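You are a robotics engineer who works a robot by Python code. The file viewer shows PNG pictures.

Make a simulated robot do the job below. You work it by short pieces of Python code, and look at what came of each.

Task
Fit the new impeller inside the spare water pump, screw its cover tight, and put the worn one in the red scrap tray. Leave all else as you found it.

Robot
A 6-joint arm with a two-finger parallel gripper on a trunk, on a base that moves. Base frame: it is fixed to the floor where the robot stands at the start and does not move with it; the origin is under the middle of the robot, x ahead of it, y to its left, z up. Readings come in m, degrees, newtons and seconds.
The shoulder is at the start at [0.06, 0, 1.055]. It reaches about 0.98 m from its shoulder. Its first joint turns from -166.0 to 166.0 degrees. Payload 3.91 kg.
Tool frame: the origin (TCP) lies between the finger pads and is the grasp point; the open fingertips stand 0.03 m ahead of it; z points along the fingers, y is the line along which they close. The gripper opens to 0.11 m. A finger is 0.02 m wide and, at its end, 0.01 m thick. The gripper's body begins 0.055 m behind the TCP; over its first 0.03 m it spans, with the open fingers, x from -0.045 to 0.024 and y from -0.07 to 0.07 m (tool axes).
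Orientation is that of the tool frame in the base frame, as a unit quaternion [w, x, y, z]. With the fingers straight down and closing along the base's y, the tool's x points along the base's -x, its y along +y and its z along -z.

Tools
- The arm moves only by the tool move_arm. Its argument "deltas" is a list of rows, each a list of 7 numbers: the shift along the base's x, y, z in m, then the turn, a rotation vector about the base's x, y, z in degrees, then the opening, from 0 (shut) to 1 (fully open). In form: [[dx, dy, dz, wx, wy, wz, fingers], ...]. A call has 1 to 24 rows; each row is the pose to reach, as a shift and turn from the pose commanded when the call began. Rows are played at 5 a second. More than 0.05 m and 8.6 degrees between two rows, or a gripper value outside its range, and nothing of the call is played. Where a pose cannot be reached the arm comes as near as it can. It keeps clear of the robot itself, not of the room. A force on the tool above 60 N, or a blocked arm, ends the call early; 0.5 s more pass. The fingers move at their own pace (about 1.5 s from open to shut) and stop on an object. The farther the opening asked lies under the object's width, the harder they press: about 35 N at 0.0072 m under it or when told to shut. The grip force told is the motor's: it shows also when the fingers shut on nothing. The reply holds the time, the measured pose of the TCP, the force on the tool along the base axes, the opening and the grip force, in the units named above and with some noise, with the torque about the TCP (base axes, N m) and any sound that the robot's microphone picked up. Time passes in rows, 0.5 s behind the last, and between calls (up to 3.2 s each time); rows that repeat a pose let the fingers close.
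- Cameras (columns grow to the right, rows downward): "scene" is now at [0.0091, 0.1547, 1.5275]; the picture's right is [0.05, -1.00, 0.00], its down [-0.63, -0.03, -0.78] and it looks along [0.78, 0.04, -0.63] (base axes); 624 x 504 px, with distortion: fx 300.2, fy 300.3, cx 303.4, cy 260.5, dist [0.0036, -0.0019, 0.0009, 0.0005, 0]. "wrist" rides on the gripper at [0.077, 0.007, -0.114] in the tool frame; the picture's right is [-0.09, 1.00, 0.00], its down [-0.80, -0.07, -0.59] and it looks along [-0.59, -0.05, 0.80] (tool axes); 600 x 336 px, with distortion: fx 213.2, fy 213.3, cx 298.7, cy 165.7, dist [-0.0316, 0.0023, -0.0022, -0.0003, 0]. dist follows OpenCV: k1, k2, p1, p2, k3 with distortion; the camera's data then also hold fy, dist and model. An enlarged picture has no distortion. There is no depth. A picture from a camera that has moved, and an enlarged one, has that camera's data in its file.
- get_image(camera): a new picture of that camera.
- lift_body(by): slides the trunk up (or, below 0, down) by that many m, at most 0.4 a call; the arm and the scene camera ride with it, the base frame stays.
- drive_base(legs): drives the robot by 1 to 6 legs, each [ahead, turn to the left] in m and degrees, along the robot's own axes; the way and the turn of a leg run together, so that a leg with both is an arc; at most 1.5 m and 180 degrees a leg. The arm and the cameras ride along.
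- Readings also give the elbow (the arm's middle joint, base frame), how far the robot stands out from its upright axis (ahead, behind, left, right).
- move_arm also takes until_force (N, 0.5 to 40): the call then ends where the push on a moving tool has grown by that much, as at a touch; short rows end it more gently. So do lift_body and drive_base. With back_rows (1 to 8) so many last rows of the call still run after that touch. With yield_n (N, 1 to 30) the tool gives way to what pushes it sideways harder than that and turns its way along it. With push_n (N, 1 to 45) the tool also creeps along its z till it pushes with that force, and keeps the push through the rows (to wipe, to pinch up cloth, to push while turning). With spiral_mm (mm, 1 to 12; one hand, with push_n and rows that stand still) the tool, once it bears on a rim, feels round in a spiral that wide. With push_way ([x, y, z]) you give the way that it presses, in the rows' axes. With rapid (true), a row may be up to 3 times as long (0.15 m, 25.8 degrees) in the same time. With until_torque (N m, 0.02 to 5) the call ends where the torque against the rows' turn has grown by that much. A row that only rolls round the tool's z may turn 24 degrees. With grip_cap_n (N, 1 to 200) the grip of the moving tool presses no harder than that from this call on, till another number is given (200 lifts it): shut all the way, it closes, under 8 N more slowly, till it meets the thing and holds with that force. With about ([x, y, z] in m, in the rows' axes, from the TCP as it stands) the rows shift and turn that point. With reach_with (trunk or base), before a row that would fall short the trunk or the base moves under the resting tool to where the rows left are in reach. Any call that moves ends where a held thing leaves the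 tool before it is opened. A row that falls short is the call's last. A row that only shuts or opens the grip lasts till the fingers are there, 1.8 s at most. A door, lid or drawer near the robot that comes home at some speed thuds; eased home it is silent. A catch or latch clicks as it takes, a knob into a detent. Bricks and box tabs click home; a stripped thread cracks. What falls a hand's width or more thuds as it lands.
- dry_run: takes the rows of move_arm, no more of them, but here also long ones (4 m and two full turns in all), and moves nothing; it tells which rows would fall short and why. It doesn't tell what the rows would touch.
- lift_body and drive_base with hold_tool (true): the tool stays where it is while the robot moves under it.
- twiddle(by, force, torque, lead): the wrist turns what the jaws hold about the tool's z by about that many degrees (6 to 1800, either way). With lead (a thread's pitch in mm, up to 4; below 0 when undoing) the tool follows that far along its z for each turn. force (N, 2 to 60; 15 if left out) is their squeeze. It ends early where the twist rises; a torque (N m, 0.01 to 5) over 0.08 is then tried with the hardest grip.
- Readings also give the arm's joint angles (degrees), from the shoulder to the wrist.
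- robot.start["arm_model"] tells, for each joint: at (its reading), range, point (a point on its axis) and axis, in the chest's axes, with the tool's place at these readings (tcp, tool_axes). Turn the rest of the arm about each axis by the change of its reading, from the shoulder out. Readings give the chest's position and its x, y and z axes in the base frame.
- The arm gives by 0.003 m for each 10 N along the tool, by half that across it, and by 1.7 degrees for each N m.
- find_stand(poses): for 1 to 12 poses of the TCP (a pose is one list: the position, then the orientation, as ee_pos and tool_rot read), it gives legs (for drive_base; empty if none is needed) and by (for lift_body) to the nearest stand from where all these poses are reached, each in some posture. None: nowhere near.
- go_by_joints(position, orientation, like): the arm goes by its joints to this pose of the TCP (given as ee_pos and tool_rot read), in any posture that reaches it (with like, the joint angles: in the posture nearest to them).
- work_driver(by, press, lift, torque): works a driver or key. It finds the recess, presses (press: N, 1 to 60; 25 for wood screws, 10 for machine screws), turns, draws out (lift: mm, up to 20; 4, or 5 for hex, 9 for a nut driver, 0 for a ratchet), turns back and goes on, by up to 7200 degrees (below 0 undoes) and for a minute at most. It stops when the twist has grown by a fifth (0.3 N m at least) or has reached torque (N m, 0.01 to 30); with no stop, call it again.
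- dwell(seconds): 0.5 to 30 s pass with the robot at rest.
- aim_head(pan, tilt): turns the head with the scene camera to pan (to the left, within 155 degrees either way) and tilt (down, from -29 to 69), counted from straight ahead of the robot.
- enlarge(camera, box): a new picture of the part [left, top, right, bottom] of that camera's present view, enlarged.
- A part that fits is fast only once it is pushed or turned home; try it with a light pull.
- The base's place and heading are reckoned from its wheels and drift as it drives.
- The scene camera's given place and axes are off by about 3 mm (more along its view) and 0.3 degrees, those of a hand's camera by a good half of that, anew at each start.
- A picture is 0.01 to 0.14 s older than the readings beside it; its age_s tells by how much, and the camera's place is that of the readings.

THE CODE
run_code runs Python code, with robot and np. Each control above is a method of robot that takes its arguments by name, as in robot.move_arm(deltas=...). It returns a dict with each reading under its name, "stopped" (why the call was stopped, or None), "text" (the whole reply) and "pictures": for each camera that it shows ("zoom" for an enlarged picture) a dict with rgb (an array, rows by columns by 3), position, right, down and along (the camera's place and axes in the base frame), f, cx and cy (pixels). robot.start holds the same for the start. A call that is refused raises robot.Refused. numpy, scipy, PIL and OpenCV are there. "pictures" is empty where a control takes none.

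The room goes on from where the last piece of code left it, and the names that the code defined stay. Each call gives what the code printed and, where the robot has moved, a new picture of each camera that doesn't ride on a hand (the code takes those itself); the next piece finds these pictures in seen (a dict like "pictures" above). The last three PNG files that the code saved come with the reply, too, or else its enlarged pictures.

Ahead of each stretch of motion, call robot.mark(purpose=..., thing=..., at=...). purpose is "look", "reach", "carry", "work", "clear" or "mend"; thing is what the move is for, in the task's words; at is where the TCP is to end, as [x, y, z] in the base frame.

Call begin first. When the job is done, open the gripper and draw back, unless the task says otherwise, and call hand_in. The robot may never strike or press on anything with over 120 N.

Request:
begin()

```text
The code runs in /workdir/runs/start0.
t: 0.0
ee_pos: [0.3731, -0.3081, 1.0163]
tool_rot: [0.0, 0.0, 1.0, -0.001]
ft_force: [0.7, -0.1, 0.4]
ft_torque: [0.01, -0.05, 0.01]
opening: 0.1099
finger_force: 0.0
joint angles: [44.7, 14.1, 0.0, 116.6, 0.0, 49.3, -44.7]
elbow: [0.1541, -0.0914, 1.4319]
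trunk travel left (down, up): [-0.48, 0.13]
robot x, y, heading: [0.0022, -0.0023, -0.0]
stands out: [0.431, 0.26, 0.263, 0.379]
chest position: [0.0003, -0.0003, 1.0543]
chest axes: [[1.0, 0.0, -0.0001], [0.0, 1.0, 0.0], [0.0001, 0.0, 1.0]]
head pan, tilt: [3.1, 39.0]
at 0 s; pictures: scene
```

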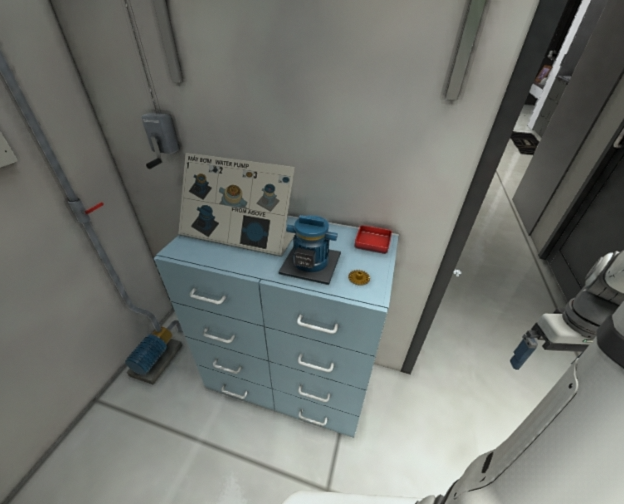

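```python
from PIL import Image
import json
print({k:(v if k not in('pictures',) else None) for k,v in robot.start.items()})
def save(pic,name,scale=1):
    im=Image.fromarray(pic['rgb'].astype(np.uint8))
    if scale!=1: im=im.resize((int(im.width*scale),int(im.height*scale)),Image.LANCZOS)
    im.save(name)
r=robot.enlarge(camera='scene',box=[170,145,305,260]); z1=r['pictures']['zoom']; save(z1,'z1.png')
r=robot.enlarge(camera='scene',box=[270,200,400,300]); z2=r['pictures']['zoom']; save(z2,'z2.png')
print({k:v for k,v in z2.items() if k!='rgb'}, z2['rgb'].shape)
```

```text
{'stopped': None, 'text': 't: 0.0\nee_pos: [0.3731, -0.3081, 1.0163]\ntool_rot: [0.0, 0.0, 1.0, -0.001]\nft_force: [0.7, -0.1, 0.4]\nft_torque: [0.01, -0.05, 0.01]\nopening: 0.1099\nfinger_force: 0.0\njoint angles: [44.7, 14.1, 0.0, 116.6, 0.0, 49.3, -44.7]\nelbow: [0.1541, -0.0914, 1.4319]\ntrunk travel left (down, up): [-0.48, 0.13]\nrobot x, y, heading: [0.0022, -0.0023, -0.0]\nstands out: [0.431, 0.26, 0.263, 0.379]\nchest position: [0.0003, -0.0003, 1.0543]\nchest axes: [[1.0, 0.0, -0.0001], [0.0, 1.0, 0.0], [0.0001, 0.0, 1.0]]\nhead pan, tilt: [3.1, 39.0]', 't': 0.0, 'ee_pos': [0.3731, -0.3081, 1.0163], 'tool_rot': [0.0, 0.0, 1.0, -0.001], 'ft_force': [0.7, -0.1, 0.4], 'ft_torque': [0.01, -0.05, 0.01], 'opening': 0.1099, 'finger_force': 0.0, 'joint angles': [44.7, 14.1, 0.0, 116.6, 0.0, 49.3, -44.7], 'elbow': [0.1541, -0.0914, 1.4319], 'trunk travel left (down, up)': [-0.48, 0.13], 'robot x, y, heading': [0.0022, -0.0023, -0.0], 'stands out': [0.431, 0.26, 0.263, 0.379], 'chest position': [0.0003, -0.0003, 1.0543], 'chest axes': [[1.0, 0.0, -0.0001], [0.0, 1.0, 0.0], [0.0001, 0.0, 1.0]], 'head pan, tilt': [3.1, 39.0], 'pictures': None, 'arm_model': {'at': [44.68, 14.1, 0.0, 116.63, -0.01, 49.28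, -44.68], 'range': [[-164.0, 164.0], [-84.0, 118.0], [0.0, 0.0], [2.0, 147.0], [-164.0, 164.0], [-115.0, 115.0], [-172.0, 172.0]], 'point': [[0.0599, 0.0, -0.1598], [0.0599, 0.0, 0.0002], [0.0807, -0.0205, 0.1165], [0.1552, -0.0943, 0.3789], [0.2366, -0.1747, 0.3303], [0.3722, -0.3088, 0.1662], [0.3722, -0.3088, 0.0962]], 'axis': [[0.0001, 0.0, -1.0], [0.7032, 0.711, 0.0], [0.0, 0.0, 0.0], [0.7032, 0.711, 0.0], [0.5389, -0.5329, -0.6524], [0.7031, 0.7111, 0.0], [-0.0001, 0.0, -1.0]], 'slides': [False, False, False, False, False, False, False], 'tcp': [0.3722, -0.3088, -0.0388], 'tool_axes': [[-1.0, 0.0, 0.0001], [0.0, 1.0, 0.0], [-0.0001, 0.0, -1.0]]}}
{'position': array([0.0091, 0.1547, 1.5275]), 'right': array([ 0.0547, -0.9985,  0.    ]), 'down': array([-0.6286, -0.0344, -0.7769]), 'along': array([ 0.7758,  0.0425, -0.6296]), 'f': 1441.2, 'cx': 160.4, 'cy': 301.8, 'age_s': 0.027} (503, 624, 3)
at 0 s; pictures: z1.png, z2.png
```

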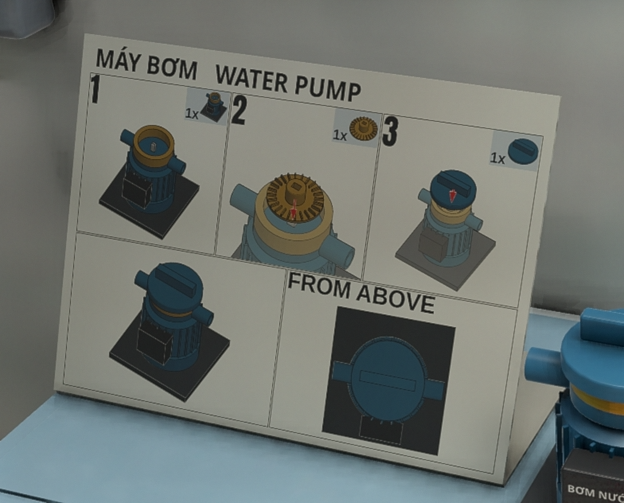

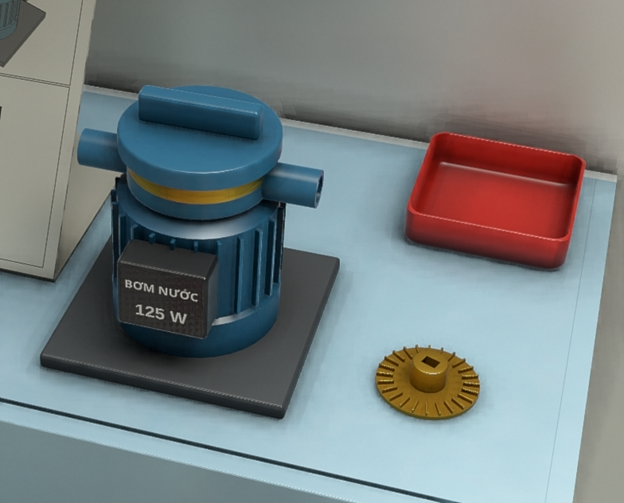

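```python
r=robot.enlarge(camera='scene',box=[183,160,255,215]); save(r['pictures']['zoom'],'z1.png',1.5)
r=robot.enlarge(camera='scene',box=[338,260,380,294]); z3=r['pictures']['zoom']; save(z3,'z2.png',1.5)
r=robot.enlarge(camera='scene',box=[270,210,352,286]); z4=r['pictures']['zoom']; save(z4,'z3.png',1.5)
for z in (z3,z4): print({k:v for k,v in z.items() if k!='rgb'}, z['rgb'].shape)
```

```text
{'position': array([0.0091, 0.1547, 1.5275]), 'right': array([ 0.0547, -0.9985,  0.    ]), 'down': array([-0.6286, -0.0344, -0.7769]), 'along': array([ 0.7758,  0.0425, -0.6296]), 'f': 4451.3, 'cx': -512.1, 'cy': 7.3, 'age_s': 0.027} (503, 624, 3)
{'position': array([0.0091, 0.1547, 1.5275]), 'right': array([ 0.0547, -0.9985,  0.    ]), 'down': array([-0.6286, -0.0344, -0.7769]), 'along': array([ 0.7758,  0.0425, -0.6296]), 'f': 1987.6, 'cx': 261.7, 'cy': 334.3, 'age_s': 0.027} (503, 624, 3)
at 0 s; pictures: z1.png, z2.png, z3.png
```

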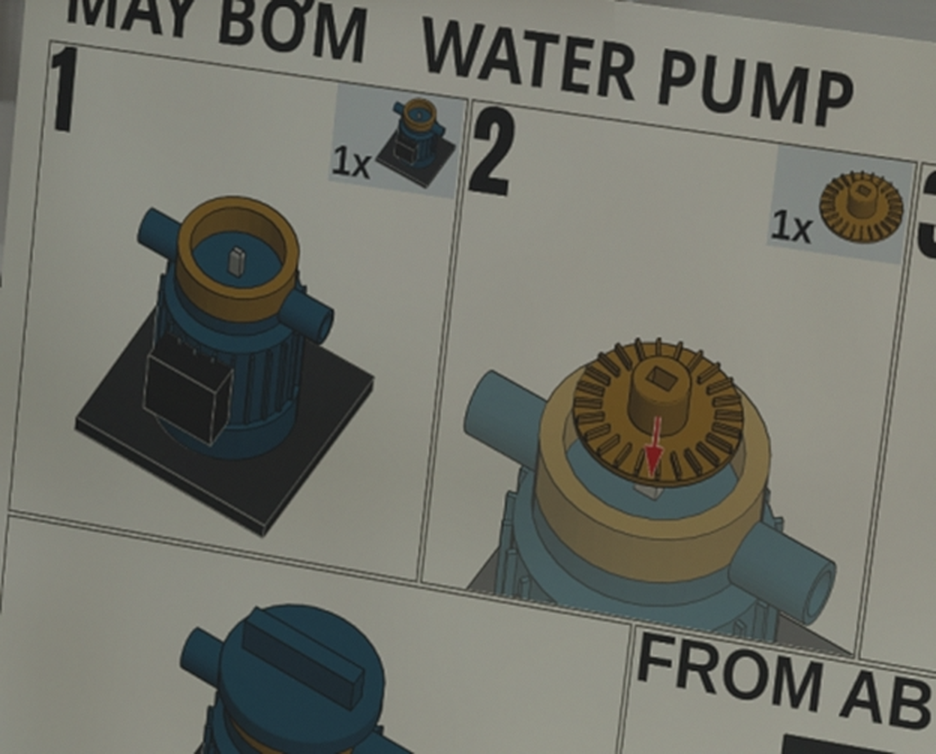

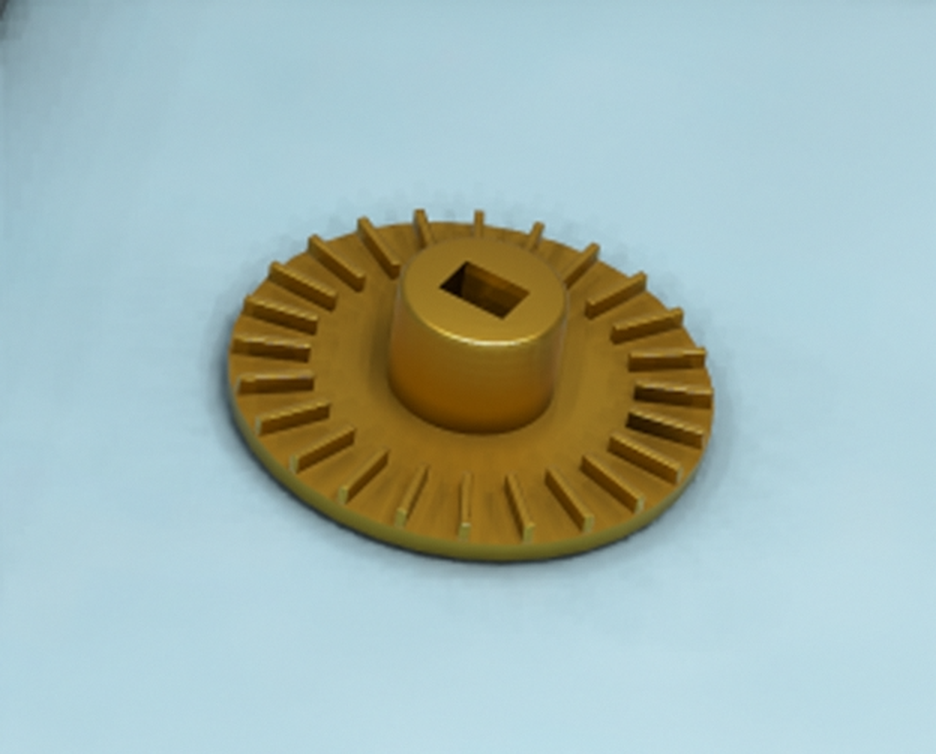

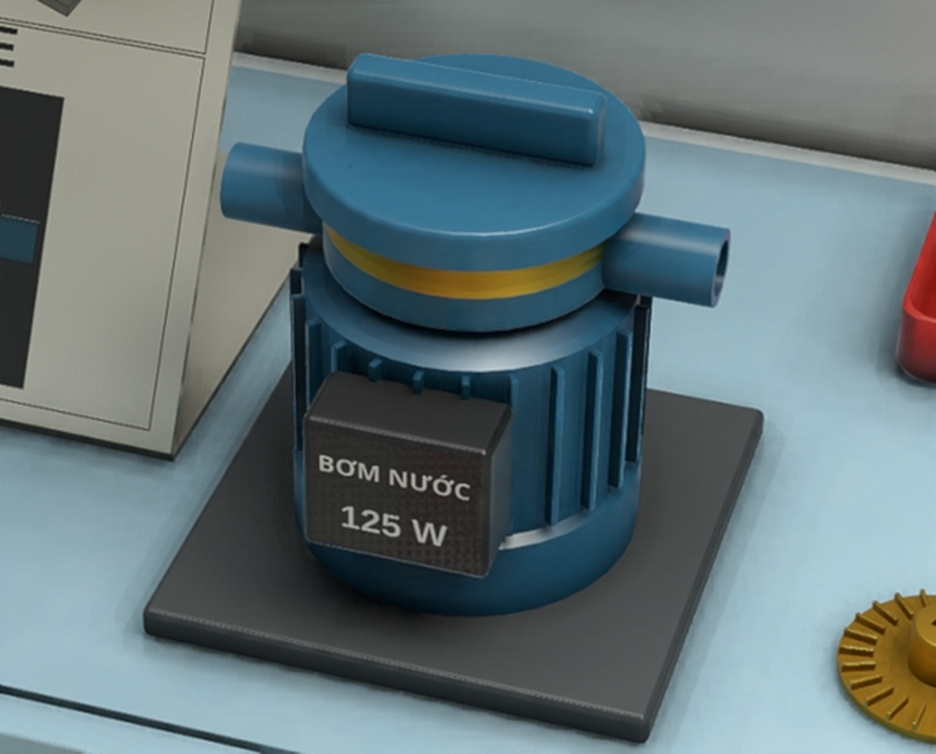

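```python
import cv2
from scipy.spatial.transform import Rotation as Rot
def ray(p,u,v):
    if 'dist' in p and p['dist'] is not None:
        K=np.array([[p['f'],0,p['cx']],[0,p.get('fy',p['f']),p['cy']],[0,0,1.]])
        x,y=cv2.undistortPoints(np.array([[[u,v]]],float),K,np.array(p['dist'],float))[0,0]
    else:
        x,y=(u-p['cx'])/p['f'],(v-p['cy'])/p.get('fy',p['f'])
    d=x*np.array(p['right'])+y*np.array(p['down'])+np.array(p['along'])
    return np.array(p['position'],float),d/np.linalg.norm(d)
def onz(p,u,v,z):
    o,d=ray(p,u,v); return o+d*(z-o[2])/d[2]
def proj(p,X):
    X=np.atleast_2d(X)-np.array(p['position'])
    c=np.stack([X@p['right'],X@p['down'],X@p['along']],1)
    K=np.array([[p['f'],0,p['cx']],[0,p.get('fy',p['f']),p['cy']],[0,0,1.]])
    dist=np.array(p['dist'],float) if 'dist' in p and p['dist'] is not None else np.zeros(5)
    return cv2.projectPoints(c,np.zeros(3),np.zeros(3),K,dist)[0][:,0]
def tri(obs):
    A=np.zeros((3,3));b=np.zeros(3)
    for p,u,v in obs:
        o,d=ray(p,u,v);M=np.eye(3)-np.outer(d,d);A+=M;b+=M@o
    X=np.linalg.solve(A,b)
    return X,[np.round(proj(p,X)[0]-[u,v],1) for p,u,v in obs]
s0=robot.start['pictures']['scene']; print({k:v for k,v in s0.items() if k!='rgb'})
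r=robot.enlarge(camera='scene',box=[140,200,440,450]); z5=r['pictures']['zoom']; save(z5,'z1.png',1.5)
print({k:v for k,v in z5.items() if k!='rgb'}, z5['rgb'].shape)
B=onz(s0,355,436,0); print(B)
for z in (0.7,0.75,0.8,0.85,0.9): print(z,onz(s0,388,308,z),onz(s0,156,257,z),onz(s0,399,234,z))
```

```text
{'position': array([0.0091, 0.1547, 1.5275]), 'right': array([ 0.0547, -0.9985,  0.    ]), 'down': array([-0.6286, -0.0344, -0.7769]), 'along': array([ 0.7758,  0.0425, -0.6296]), 'f': 300.2, 'cx': 303.4, 'cy': 260.5, 'fy': 300.3, 'dist': array([ 0.0036, -0.0019,  0.0009,  0.0005,  0.    ]), 'model': 'radial', 'age_s': 0.027}
{'position': array([0.0091, 0.1547, 1.5275]), 'right': array([ 0.0547, -0.9985,  0.    ]), 'down': array([-0.6286, -0.0344, -0.7769]), 'along': array([ 0.7758,  0.0425, -0.6296]), 'f': 605.5, 'cx': 339.1, 'cy': 122.0, 'age_s': 0.027} (503, 624, 3)
[ 0.60022802 -0.05501629  0.        ]
0.7 [ 0.77018333 -0.11370299  0.7       ] [1.01803748 0.86588593 0.7       ] [ 1.26098028 -0.24682991  0.7       ]
0.75 [ 0.72419643 -0.09748529  0.75      ] [0.95707449 0.82291397 0.75      ] [ 1.18533796 -0.22256829  0.75      ]
0.8 [ 0.67820952 -0.08126758  0.8       ] [0.8961115  0.77994201 0.8       ] [ 1.10969565 -0.19830666  0.8       ]
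0.85 [ 0.63222261 -0.06504988  0.85      ] [0.83514851 0.73697005 0.85      ] [ 1.03405334 -0.17404504  0.85      ]
0.9 [ 0.5862357  -0.04883218  0.9       ] [0.77418552 0.69399809 0.9       ] [ 0.95841103 -0.14978341  0.9       ]
at 0 s; pictures: z1.png
```

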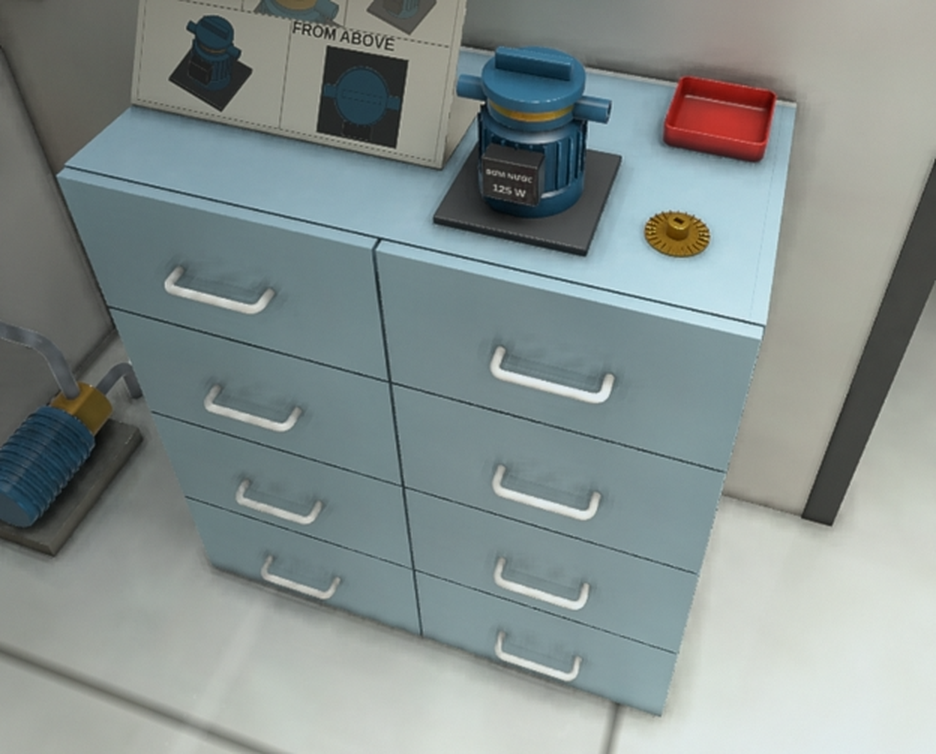

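```python
Z=0.885
print('plate',[onz(z4,u/1.5,v/1.5,Z).round(3) for u,v in[(144,633),(645,741),(763,432)]])
print('imp',onz(z3,472/1.5,395/1.5,Z+0.003))
print('tray',[onz(z2,u,v,Z).round(3) for u,v in[(407,240),(563,270)]])
print('card',[onz(z1,u,v,Z).round(3) for u,v in[(55,392),(503,486)]])
for z in (1.0,1.02,1.04,1.06): print(z,onz(z4,474/1.5,143/1.5,z))
w=robot.get_image(camera='wrist'); w0=w['pictures']['wrist']; save(w0,'w.png',1.5)
print({k:v for k,v in w0.items() if k!='rgb'})
def qdown(yaw):
    R=Rot.from_euler('z',yaw,degrees=True)*Rot.from_quat([0,1,0,0])
    q=R.as_quat(); return [q[3],q[0],q[1],q[2]]
print(robot.find_stand(poses=[[0.79,0.16,1.15]+qdown(-104),[0.79,0.16,1.05]+qdown(76),[0.92,-0.06,0.95]+qdown(0),[0.73,0.03,0.92]+qdown(0)])['text'])
```

```text
plate [array([0.729, 0.275, 0.885]), array([0.687, 0.113, 0.885]), array([0.847, 0.07 , 0.885])]
imp [0.7202212  0.01724119 0.888     ]
tray [array([0.884, 0.018, 0.885]), array([ 0.854, -0.093,  0.885])]
card [array([0.931, 0.68 , 0.885]), array([0.821, 0.276, 0.885])]
1.0 [0.84814104 0.17374359 1.        ]
1.02 [0.81632906 0.17302156 1.02      ]
1.04 [0.78451708 0.17229953 1.04      ]
1.06 [0.7527051  0.17157749 1.06      ]
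{'position': array([ 0.2959, -0.3009,  1.1299]), 'right': array([8.88e-02, 9.96e-01, 8.00e-04]), 'down': array([ 0.8004, -0.0719,  0.5952]), 'along': array([ 0.5929, -0.0521, -0.8036]), 'f': 213.2, 'cx': 298.7, 'cy': 165.7, 'fy': 213.3, 'dist': array([-0.0316,  0.0023, -0.0022, -0.0003,  0.    ]), 'model': 'radial', 'age_s': 0.03}
legs: [[0.3, 0.0]]
by: 0.0
at 0 s; pictures: scene, w.png
```

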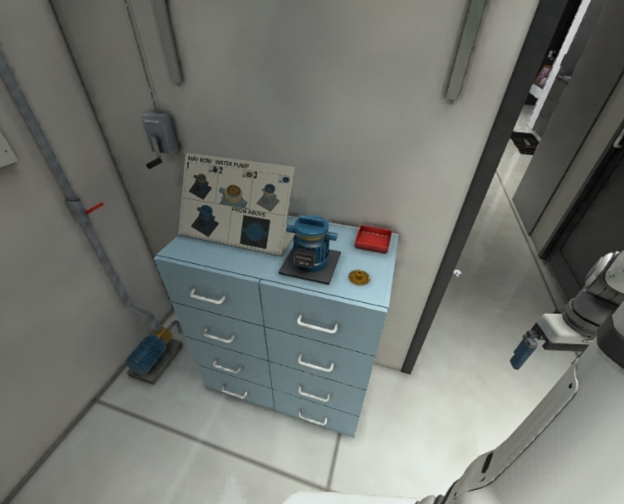

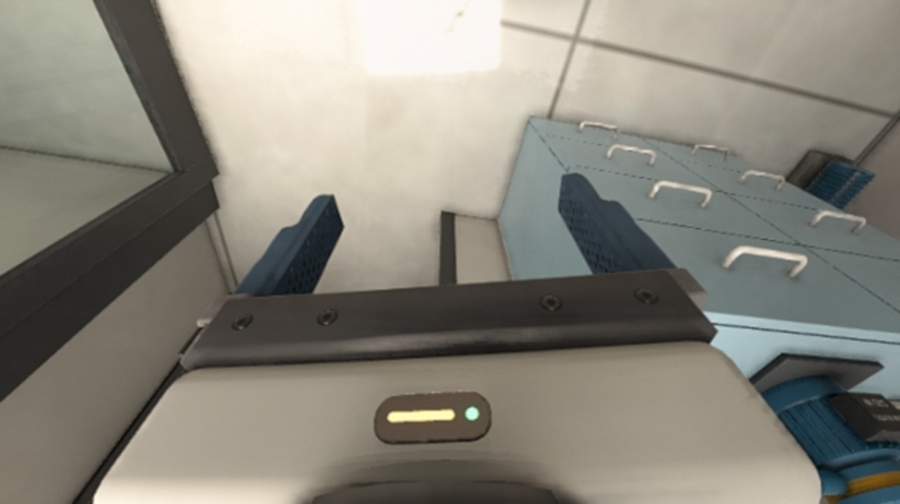

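```python
r=robot.enlarge(camera='wrist',box=[460,190,600,336]); wz=r['pictures']['zoom']; save(wz,'z1.png',2)
print({k:v for k,v in wz.items() if k!='rgb'}, wz['rgb'].shape)
print('door',onz(w0,218/1.5,175/1.5,0),onz(w0,175/1.5,170/1.5,0),onz(w0,150/1.5,2/1.5,0))
print('cab corner',onz(w0,530/1.5,116/1.5,0))
print(tri([(w0,530/1.5,116/1.5),(z5,660/1.5,714/1.5)]))
```

```text
{'position': array([ 0.2959, -0.3009,  1.1299]), 'right': array([8.88e-02, 9.96e-01, 8.00e-04]), 'down': array([ 0.8004, -0.0719,  0.5952]), 'along': array([ 0.5929, -0.0521, -0.8036]), 'f': 437.3, 'cx': -101.6, 'cy': -51.6, 'age_s': 0.03} (332, 600, 3)
door [ 0.70587435 -1.21632201  0.        ] [ 0.67031141 -1.37327752  0.        ] [ 0.17857163 -1.14934819  0.        ]
cab corner [ 0.59980018 -0.04870724  0.        ]
(array([ 0.59961171, -0.04839821, -0.00305147]), [array([-0. , -0.2]), array([-0.2, -0.6])])
at 0 s; pictures: z1.png
```

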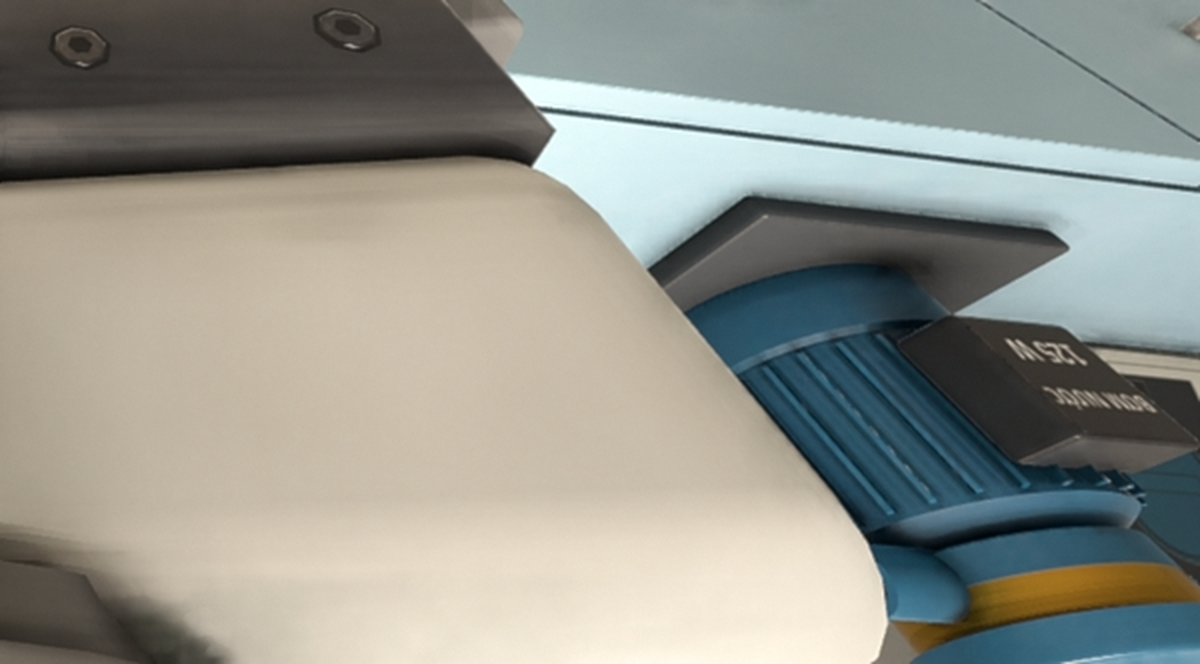

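```python
for name,a,b in [('FR top',(768,213),(648,722)),('FL top',(1069,247),(144,614)),('FR bot',(747,197),(645,741)),('box TR',(1078,435),(489,455))]:
    print(name,tri([(wz,a[0]/2,a[1]/2),(z4,b[0]/1.5,b[1]/1.5)]))
for d in (0.18,0.22,0.26):
  for P,yaw in [([0.77,0.17,1.16],-104),([0.87,0.17,1.16],0),([0.93,-0.05,0.95],0)]:
    print(d,P,robot.find_stand(poses=[[P[0]-d,P[1],P[2]]+qdown(yaw)])['text'].replace('\n',' '))
```

```text
FR top (array([0.68893047, 0.11222351, 0.8929558 ]), [array([-0.1, -1.6]), array([ 0.7, -2.9])])
FL top (array([0.73317406, 0.27468839, 0.89145799]), [array([-0.3, -1.9]), array([ 0.9, -3.4])])
FR bot (array([0.69112942, 0.11257304, 0.88289355]), [array([-0.1, -1.7]), array([ 0.8, -3.1])])
box TR (array([0.7091954 , 0.16381503, 0.98020409]), [array([-0.4, -2.1]), array([ 1. , -3.1])])
0.18 [0.77, 0.17, 1.16] legs: [] by: 0.1
0.18 [0.87, 0.17, 1.16] legs: [[0.075, 0.0]] by: 0.1
0.18 [0.93, -0.05, 0.95] legs: [[0.075, 0.0]] by: 0.0
0.22 [0.77, 0.17, 1.16] legs: [] by: 0.0
0.22 [0.87, 0.17, 1.16] legs: [[0.0, 45.0], [0.1061, 0.0], [0.0, -45.0]] by: 0.0
0.22 [0.93, -0.05, 0.95] legs: [[0.075, 0.0]] by: 0.0
0.26 [0.77, 0.17, 1.16] legs: [] by: 0.0
0.26 [0.87, 0.17, 1.16] legs: [] by: 0.1
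0.26 [0.93, -0.05, 0.95] legs: [] by: 0.0
at 0 s; pictures: scene
```

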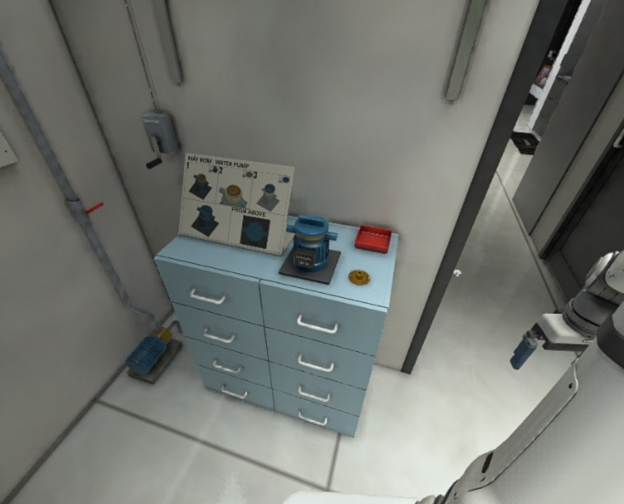

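```python
robot.mark(purpose='reach',thing='pump cover',at=[0.603,-0.308,1.016])
r=robot.drive_base(legs=[[0.23,0]]); print(r['text'])
```

```text
t: 2.1
ee_pos: [0.6149, -0.3056, 1.0154]
tool_rot: [0.001, -0.004, 1.0, 0.0]
ft_force: [0.5, -0.4, -0.9]
ft_torque: [0.02, -0.01, 0.01]
opening: 0.1099
finger_force: 0.1
joint angles: [44.7, 14.1, 0.0, 116.6, 0.0, 49.3, -44.7]
elbow: [0.3954, -0.0929, 1.433]
trunk travel left (down, up): [-0.48, 0.13]
robot x, y, heading: [0.2389, 0.0007, 0.6]
stands out: [0.431, 0.26, 0.263, 0.379]
chest position: [0.2397, -0.0019, 1.0544]
chest axes: [[1.0, 0.0093, 0.0001], [-0.0093, 1.0, 0.0], [-0.0001, 0.0, 1.0]]
head pan, tilt: [3.1, 39.0]
at 2 s; pictures: scene
```

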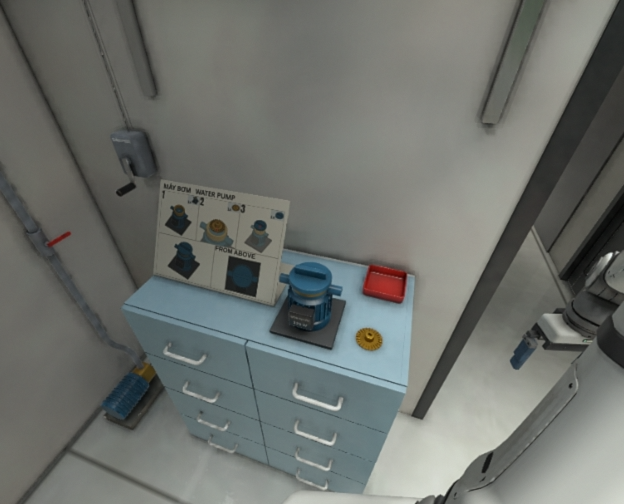

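```python
def zoom(cam,box,name=None,scale=1.5):
    p=robot.enlarge(camera=cam,box=box)['pictures']['zoom']
    if name: save(p,name,scale)
    return p
a1=zoom('scene',[262,255,358,352],'z1.png')
a2=zoom('scene',[335,255,425,360],'z2.png')
w1=robot.get_image(camera='wrist')['pictures']['wrist']; save(w1,'z3.png',2)
print({k:v for k,v in a1.items() if k!='rgb'})
```

```text
{'position': array([0.2475, 0.1534, 1.5275]), 'right': array([ 0.0639, -0.998 ,  0.    ]), 'down': array([-0.6282, -0.0402, -0.777 ]), 'along': array([ 0.7755,  0.0497, -0.6294]), 'f': 1560.1, 'cx': 277.6, 'cy': 28.3, 'age_s': 0.031}
at 2 s; pictures: z1.png, z2.png, z3.png
```

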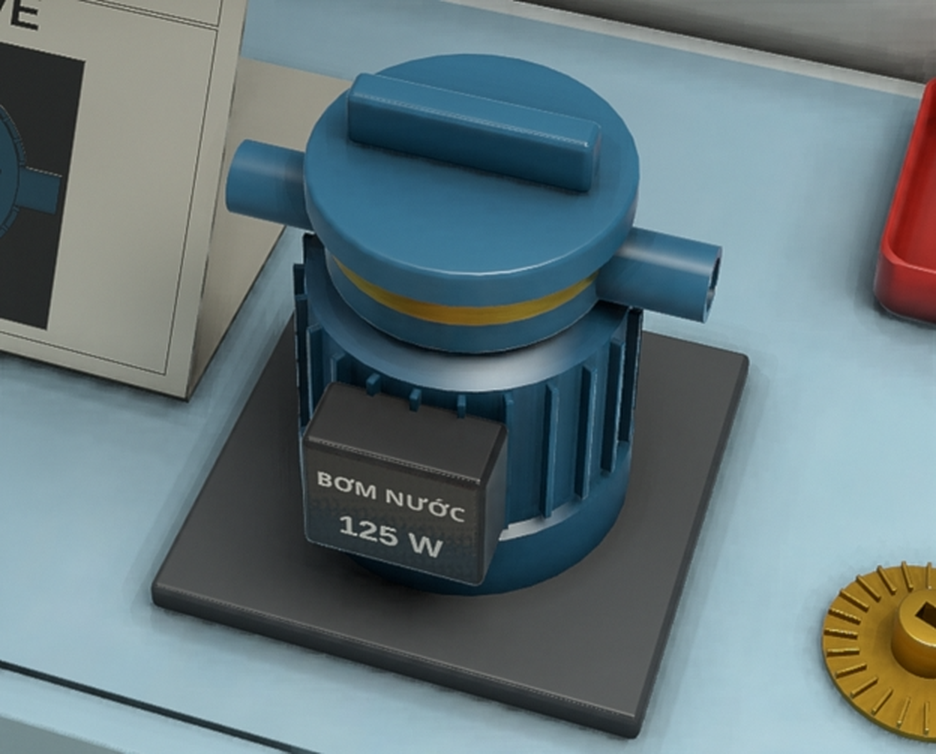

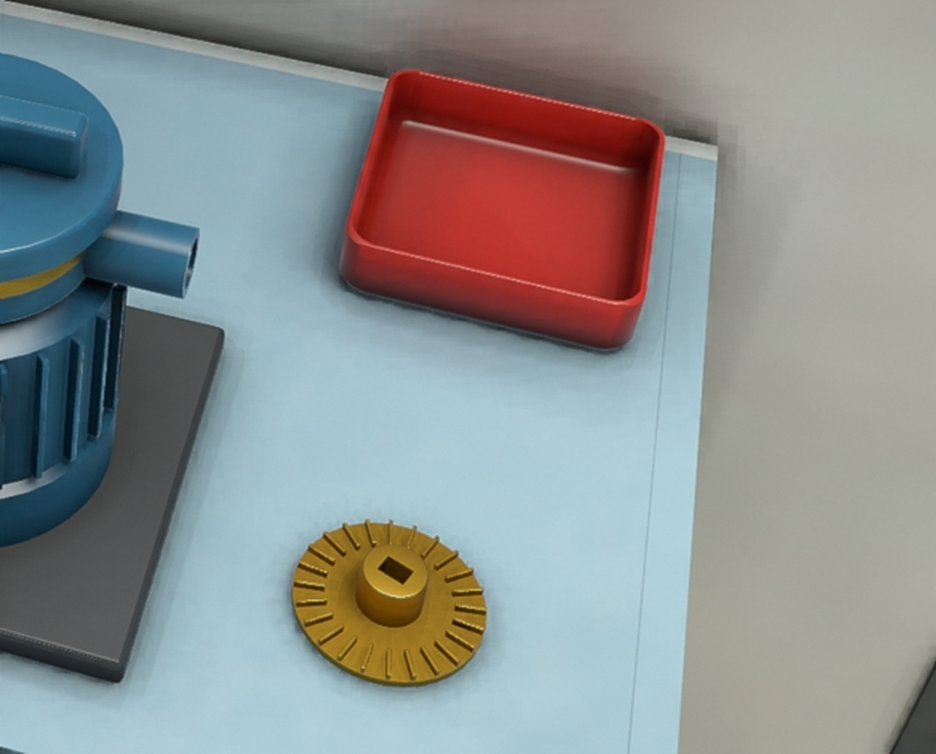

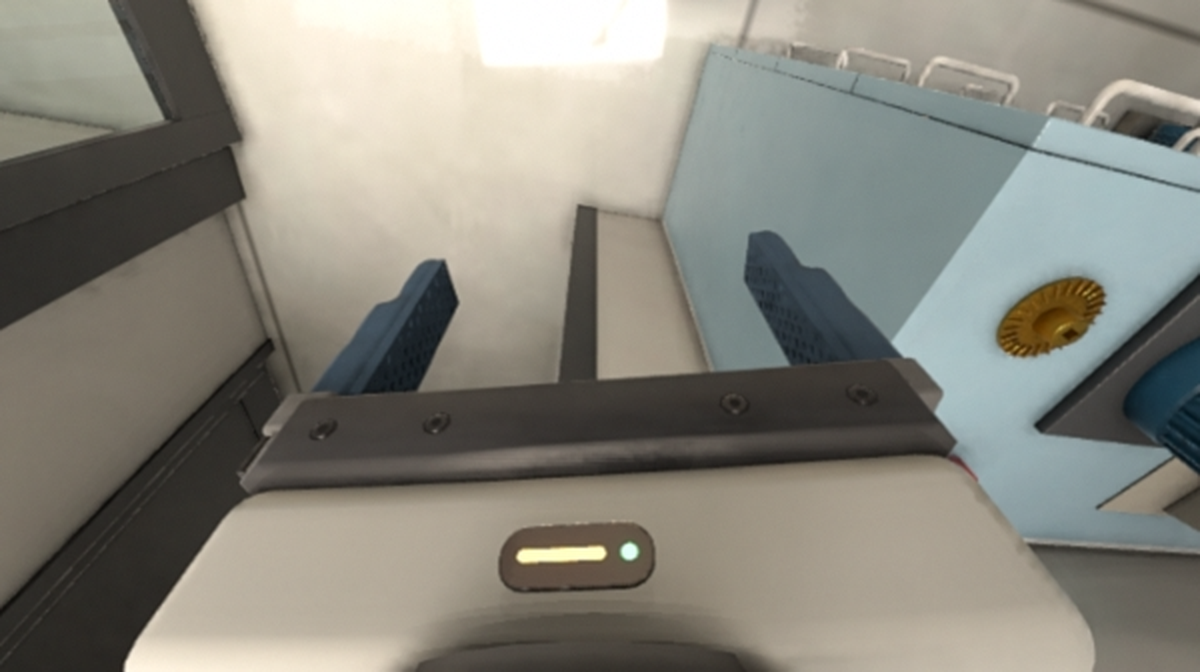

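```python
wz1=zoom('wrist',[485,125,600,230],'z1.png',2)
S=1.5
for name,a,b in [('bar FL top',(349,84),(350,98)),('bar FR top',(594,117),(590,146)),('bar FL bot',(349,126),(350,139)),('bar FR bot',(593,165),(588,191)),('plate FR',(648,722),(637,718)),('plate FL',(144,614),(152,588)),('plate BR',(763,411),(748,357)),('box',(489,455),(484,478))]:
    print(name,tri([(z4,a[0]/S,a[1]/S),(a1,b[0]/S,b[1]/S)]))
print('cab FR',tri([(w1,1031/2,148/2),(seen['scene'],407,385)]))
card=zoom('scene',[140,170,310,320],'z2.png')
```

```text
bar FL top (array([0.82284977, 0.21245113, 1.03633824]), [array([1.3, 0.2]), array([-1.3, -0.4])])
bar FR top (array([0.79664489, 0.13512598, 1.04302882]), [array([1.7, 0. ]), array([-1.7, -0.2])])
bar FL bot (array([0.8145182 , 0.21195701, 1.02600531]), [array([1.4, 0.2]), array([-1.4, -0.4])])
bar FR bot (array([0.79074077, 0.13496189, 1.02942497]), [array([1.4, 0. ]), array([-1.5, -0.2])])
plate FR (array([0.70626314, 0.11099859, 0.87492199]), [array([ 0.8, -0. ]), array([-0.9, -0.2])])
plate FL (array([0.74607258, 0.27676554, 0.87774215]), [array([1.3, 0.2]), array([-1.3, -0.4])])
plate BR (array([0.8638394 , 0.06837328, 0.88141041]), [array([ 0.9, -0. ]), array([-0.9, -0.2])])
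box (array([0.72975825, 0.16385064, 0.96230645]), [array([1.5, 0.1]), array([-1.5, -0.3])])
cab FR (array([ 0.61366178, -0.05775782,  0.88095513]), [array([-0. , -0.4]), array([-0.1, -0.2])])
at 2 s; pictures: z1.png, z2.png
```

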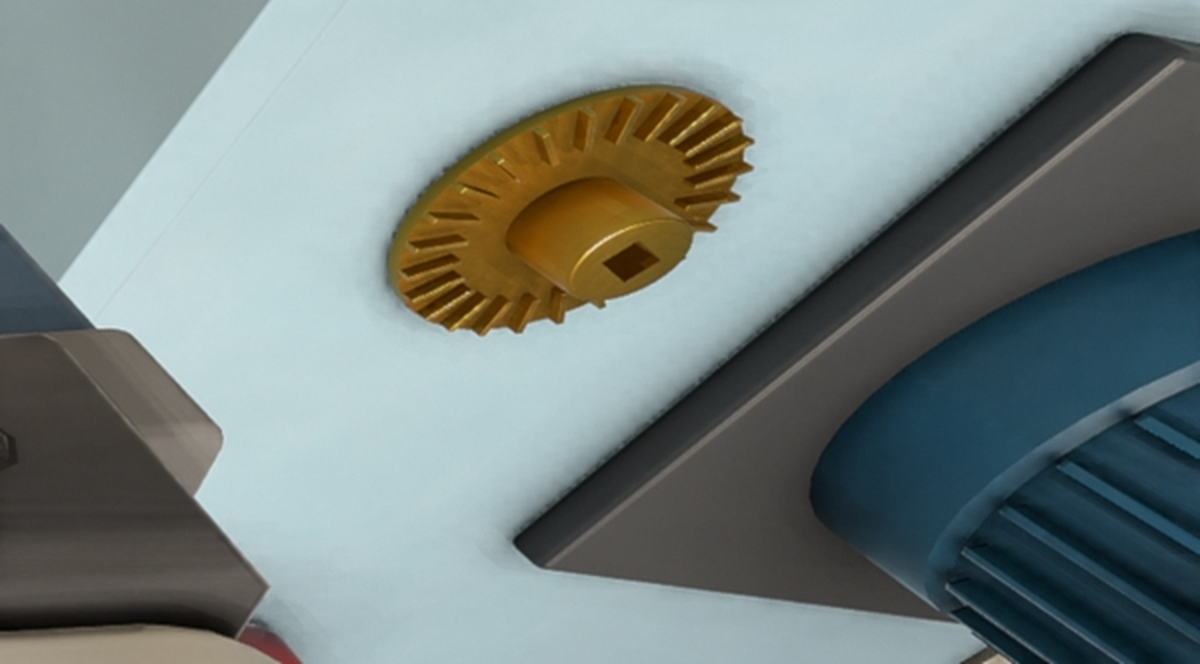

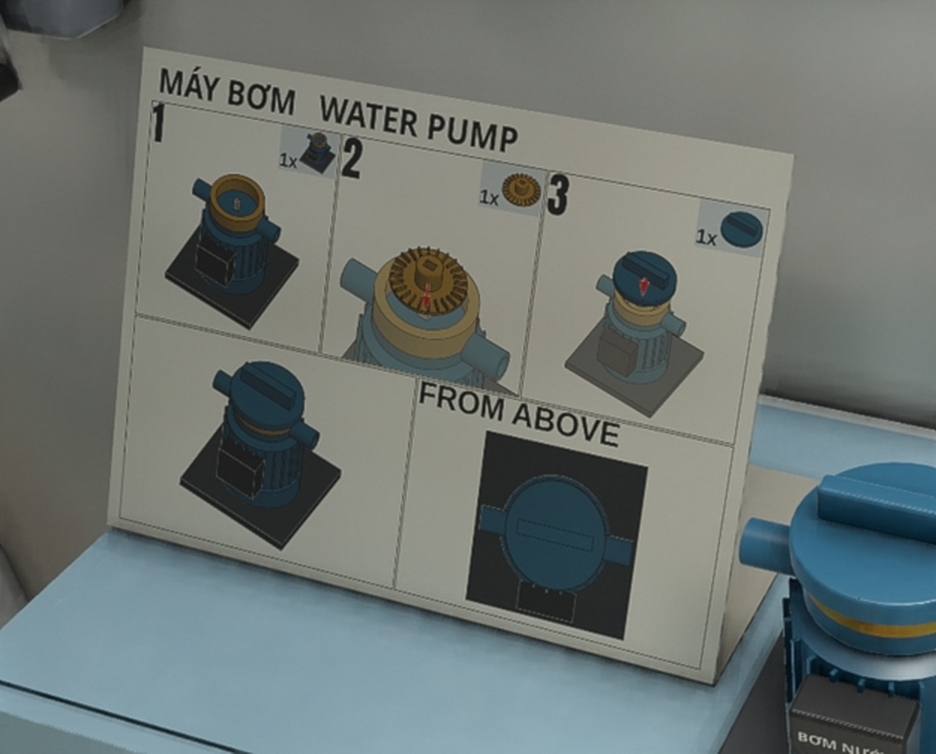

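```python
print('slot',tri([(wz1,631/2,262/2),(a2,395.5/S,571/S)]))
print('plate FR top',tri([(wz1,1182/2,59/2),(a1,637/S,718/S)]))
print('plate BR top',tri([(wz1,547/2,568/2),(a1,748/S,357/S)]))
print('plate FR bot',tri([(wz1,1128/2,33/2),(a1,635/S,739/S)]))
Z=0.881
pl=[onz(a1,u/S,v/S,Z+0.009) for u,v in[(152,588),(637,718),(748,357)]]
print(np.round(pl,4),(pl[0]+pl[2])/2, np.degrees(np.arctan2(*(pl[0]-pl[1])[[1,0]])))
print('card bottom',onz(card,108/S,525/S,Z),onz(card,714/S,684/S,Z))
for z in (1.1,1.15,1.2): print('card top R',onz(card,794/S,155/S,z),onz(card,144/S,47/S,z))
for z in (1.03,1.035,1.04,1.045,1.05):print(z,onz(a1,472/S,163/S,z), 'bar top',onz(a1,475/S,109/S,z+0.018))
```

```text
slot (array([0.7344594 , 0.01504695, 0.90208259]), [array([-0.3, -4.7]), array([ 0.2, -4.3])])
plate FR top (array([0.69611606, 0.11171976, 0.89252262]), [array([-0.3, -4.3]), array([-0. , -4.1])])
plate BR top (array([0.85492568, 0.06900134, 0.89377828]), [array([-0.2, -3.7]), array([ 0.7, -3.9])])
plate FR bot (array([0.69508969, 0.11180268, 0.88264017]), [array([-0.3, -4.1]), array([-0.1, -4.1])])
[[0.7366 0.2738 0.89  ]
 [0.6957 0.1116 0.89  ]
 [0.8557 0.069  0.89  ]] [0.79614054 0.17141724 0.89      ] 75.84881411371704
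card bottom [0.94186973 0.68421118 0.881     ] [0.83075454 0.27574101 0.881     ]
card top R [1.05555273 0.24575324 1.1       ] [1.18045767 0.6990803  1.1       ]
card top R [0.96104364 0.23495169 1.15      ] [1.07133982 0.63525804 1.15      ]
card top R [0.86653455 0.22415014 1.2       ] [0.96222196 0.57143579 1.2       ]
1.03 [0.80090973 0.17117486 1.03      ] bar top [0.80629533 0.17074432 1.048     ]
1.035 [0.79534782 0.17099622 1.035     ] bar top [0.80046848 0.17056347 1.053     ]
1.04 [0.78978591 0.17081758 1.04      ] bar top [0.79464163 0.17038261 1.058     ]
1.045 [0.78422401 0.17063894 1.045     ] bar top [0.78881477 0.17020175 1.063     ]
1.05 [0.7786621  0.17046029 1.05      ] bar top [0.78298792 0.17002089 1.068     ]
at 2 s; pictures: none, as the robot has not moved
```

```python
from scipy.interpolate import PchipInterpolator
RD=Rot.from_quat([0,1,0,0])
def Rq(q): return Rot.from_quat([q[1],q[2],q[3],q[0]])
def yaw_of(R):
    M=(R*RD.inv()).as_matrix(); return np.degrees(np.arctan2(M[1,0],M[0,0]))
def tilt_of(R):
    z=R.as_matrix()[:,2]; return np.degrees(z[:2])
st={}
def sync(r,yaw_hint=None):
    st['p']=np.array(r['ee_pos'],float); R=Rq(r['tool_rot']); y=yaw_of(R)
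    h=st.get('yaw',0) if yaw_hint is None else yaw_hint
    st['yaw']=y+360*np.round((h-y)/360)
def show(r):
    R=Rq(r['tool_rot'])
    print('t',r['t'],'pos',r['ee_pos'],'yaw %.2f'%yaw_of(R),'tilt',tilt_of(R).round(2),'F',r['ft_force'],'T',r['ft_torque'],'open',r['opening'],'grip',r['finger_force'],'j',r['joint angles'],'stopped',r['stopped'])
    known=('t:','ee_pos','tool_rot','ft_force','ft_torque','opening','finger_force','joint angles','elbow','trunk travel','robot x','stands out','chest','head pan')
    for l in r['text'].split('\n'):
        if not l.startswith(known): print('   >',l)
def plan(way,step=0.04,astep=7.5,nmin=3,ramp=0.25):
    # way: list of (x,y,z,yaw,opening m); smooth path from the commanded pose
    W=np.array([[*st['p'],st['yaw'],st['g']]]+[list(w) for w in way],float)
    d=np.maximum(np.maximum(np.linalg.norm(np.diff(W[:,:3],axis=0),axis=1)/step,np.abs(np.diff(W[:,3]))/astep),1e-3)
    s=np.r_[0,np.cumsum(d)]
    f=PchipInterpolator(s,W) if len(W)>2 else (lambda u: W[0]+np.outer(u/s[-1],W[1]-W[0]))
    n=max(nmin,int(np.ceil(s[-1]/(1-ramp))))
    while True:
        t=np.linspace(0,1,2001); v=np.clip(np.minimum(t,1-t)/ramp,0,1); c=np.cumsum(v); c=(c-c[0])/(c[-1]-c[0])
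        P=f(np.interp(np.arange(1,n+1)/n,t,c)*s[-1]); A=np.vstack([W[0],P])
        if np.linalg.norm(np.diff(A[:,:3],axis=0),axis=1).max()<0.049 and np.abs(np.diff(A[:,3])).max()<8.5: break
        n+=1
    return P
def rows_of(P):
    out=[]
    for p in P:
        rv=Rot.from_euler('z',p[3]-st['yaw'],degrees=True).as_rotvec(degrees=True) if False else [0,0,p[3]-st['yaw']]
        out.append([*(np.array(p[:3])-st['p']),*rv,float(np.clip(p[4]/0.11,0,1))])
    return [[float(x) for x in r] for r in out]
def play(P,**kw):
    global last
    P=np.array(P,float)
    r=robot.move_arm(deltas=rows_of(P),**kw); last=r
    st['g']=P[-1][4]
    if r['stopped'] is None and not any(k in kw for k in('push_n','yield_n')):
        st['p']=P[-1][:3].copy(); st['yaw']=P[-1][3]
    else: sync(r,P[-1][3] if r['stopped'] is None else st['yaw'])
    show(r); return r
sync(r) if False else None
st['p']=np.array([0.6149,-0.3056,1.0154]); st['yaw']=0.53; st['g']=0.11
P=plan([(0.69,-0.10,1.10,-45,0.085),(0.796,0.171,1.125,-104.2,0.06)])
print(len(P)); print(robot.dry_run(deltas=rows_of(P))['text'])
robot.mark(purpose='reach',thing='pump cover',at=[0.796,0.171,1.068])
r=play(P)
w2=robot.get_image(camera='wrist')['pictures']['wrist']; save(w2,'z1.png',2)
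```

```text
19
every row is in reach
t 6.5 pos [0.7969, 0.1698, 1.126] yaw -104.38 tilt [-0.09 -0.07] F [0.0, 0.1, -0.4] T [-0.02, 0.01, 0.0] open 0.0601 grip 0.0 j [-18.5, 18.9, 0.0, 91.0, -0.1, 70.2, 123.5] stopped None
   > joints allow a turn about the tool's z of: [50.0, -290.0]
at 7 s; pictures: scene, z1.png
```

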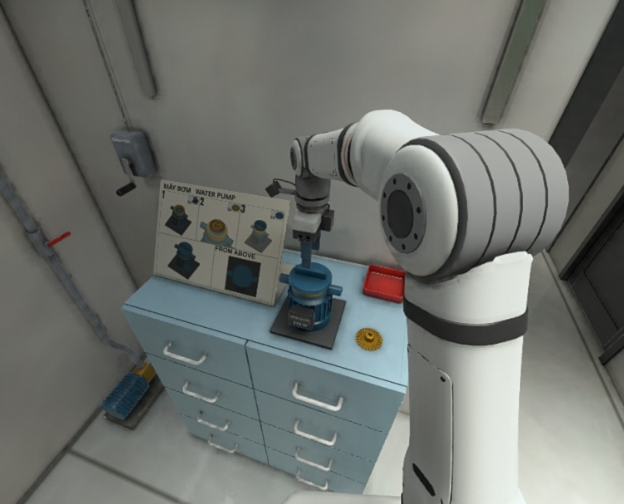

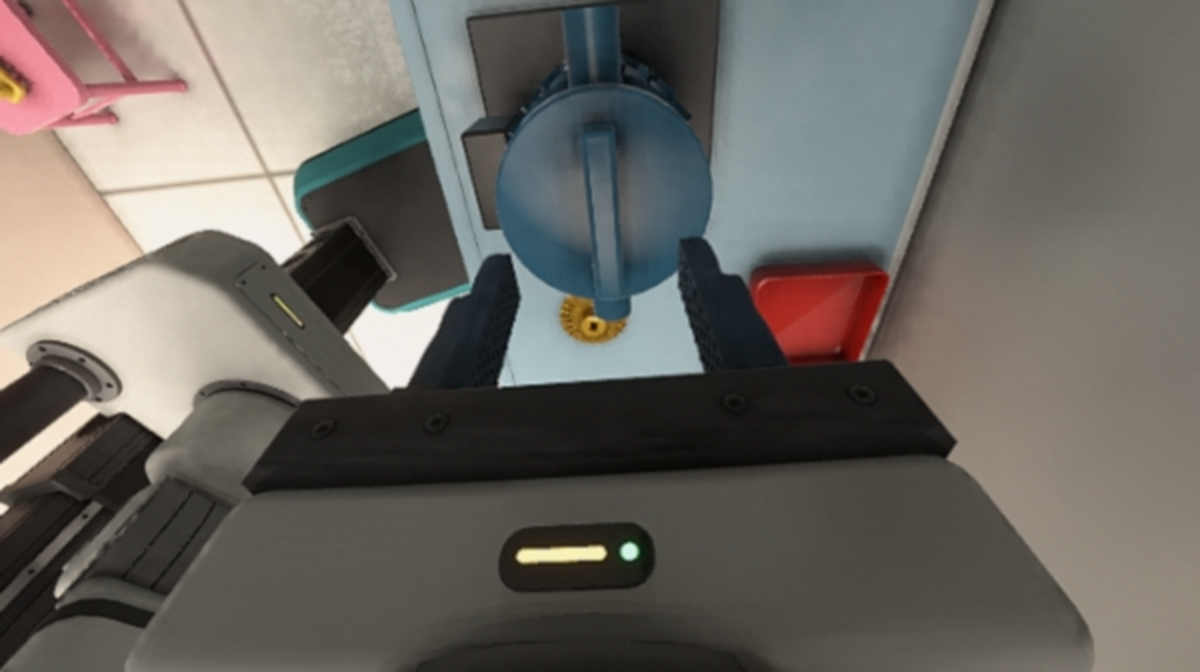

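```python
wz2=zoom('wrist',[225,25,385,175],'z1.png',2)
b1=zoom('scene',[270,225,350,305],'z2.png')
print({k:v for k,v in wz2.items() if k!='rgb'}, wz2['rgb'].shape)
print({k:v for k,v in b1.items() if k!='rgb'})
```

```text
{'position': array([0.8236, 0.2448, 1.2396]), 'right': array([ 0.9435, -0.3314,  0.0013]), 'down': array([-0.2669, -0.7575,  0.5958]), 'along': array([-0.1965, -0.5625, -0.8032]), 'f': 465.2, 'cx': 285.6, 'cy': 311.1, 'age_s': 0.051} (332, 600, 3)
{'position': array([0.2478, 0.1535, 1.5274]), 'right': array([ 6.40e-02, -9.98e-01,  1.00e-04]), 'down': array([-0.6283, -0.0403, -0.7769]), 'along': array([ 0.7753,  0.0497, -0.6296]), 'f': 1888.6, 'cx': 270.4, 'cy': 223.2, 'age_s': 0.048}
at 7 s; pictures: z1.png, z2.png
```

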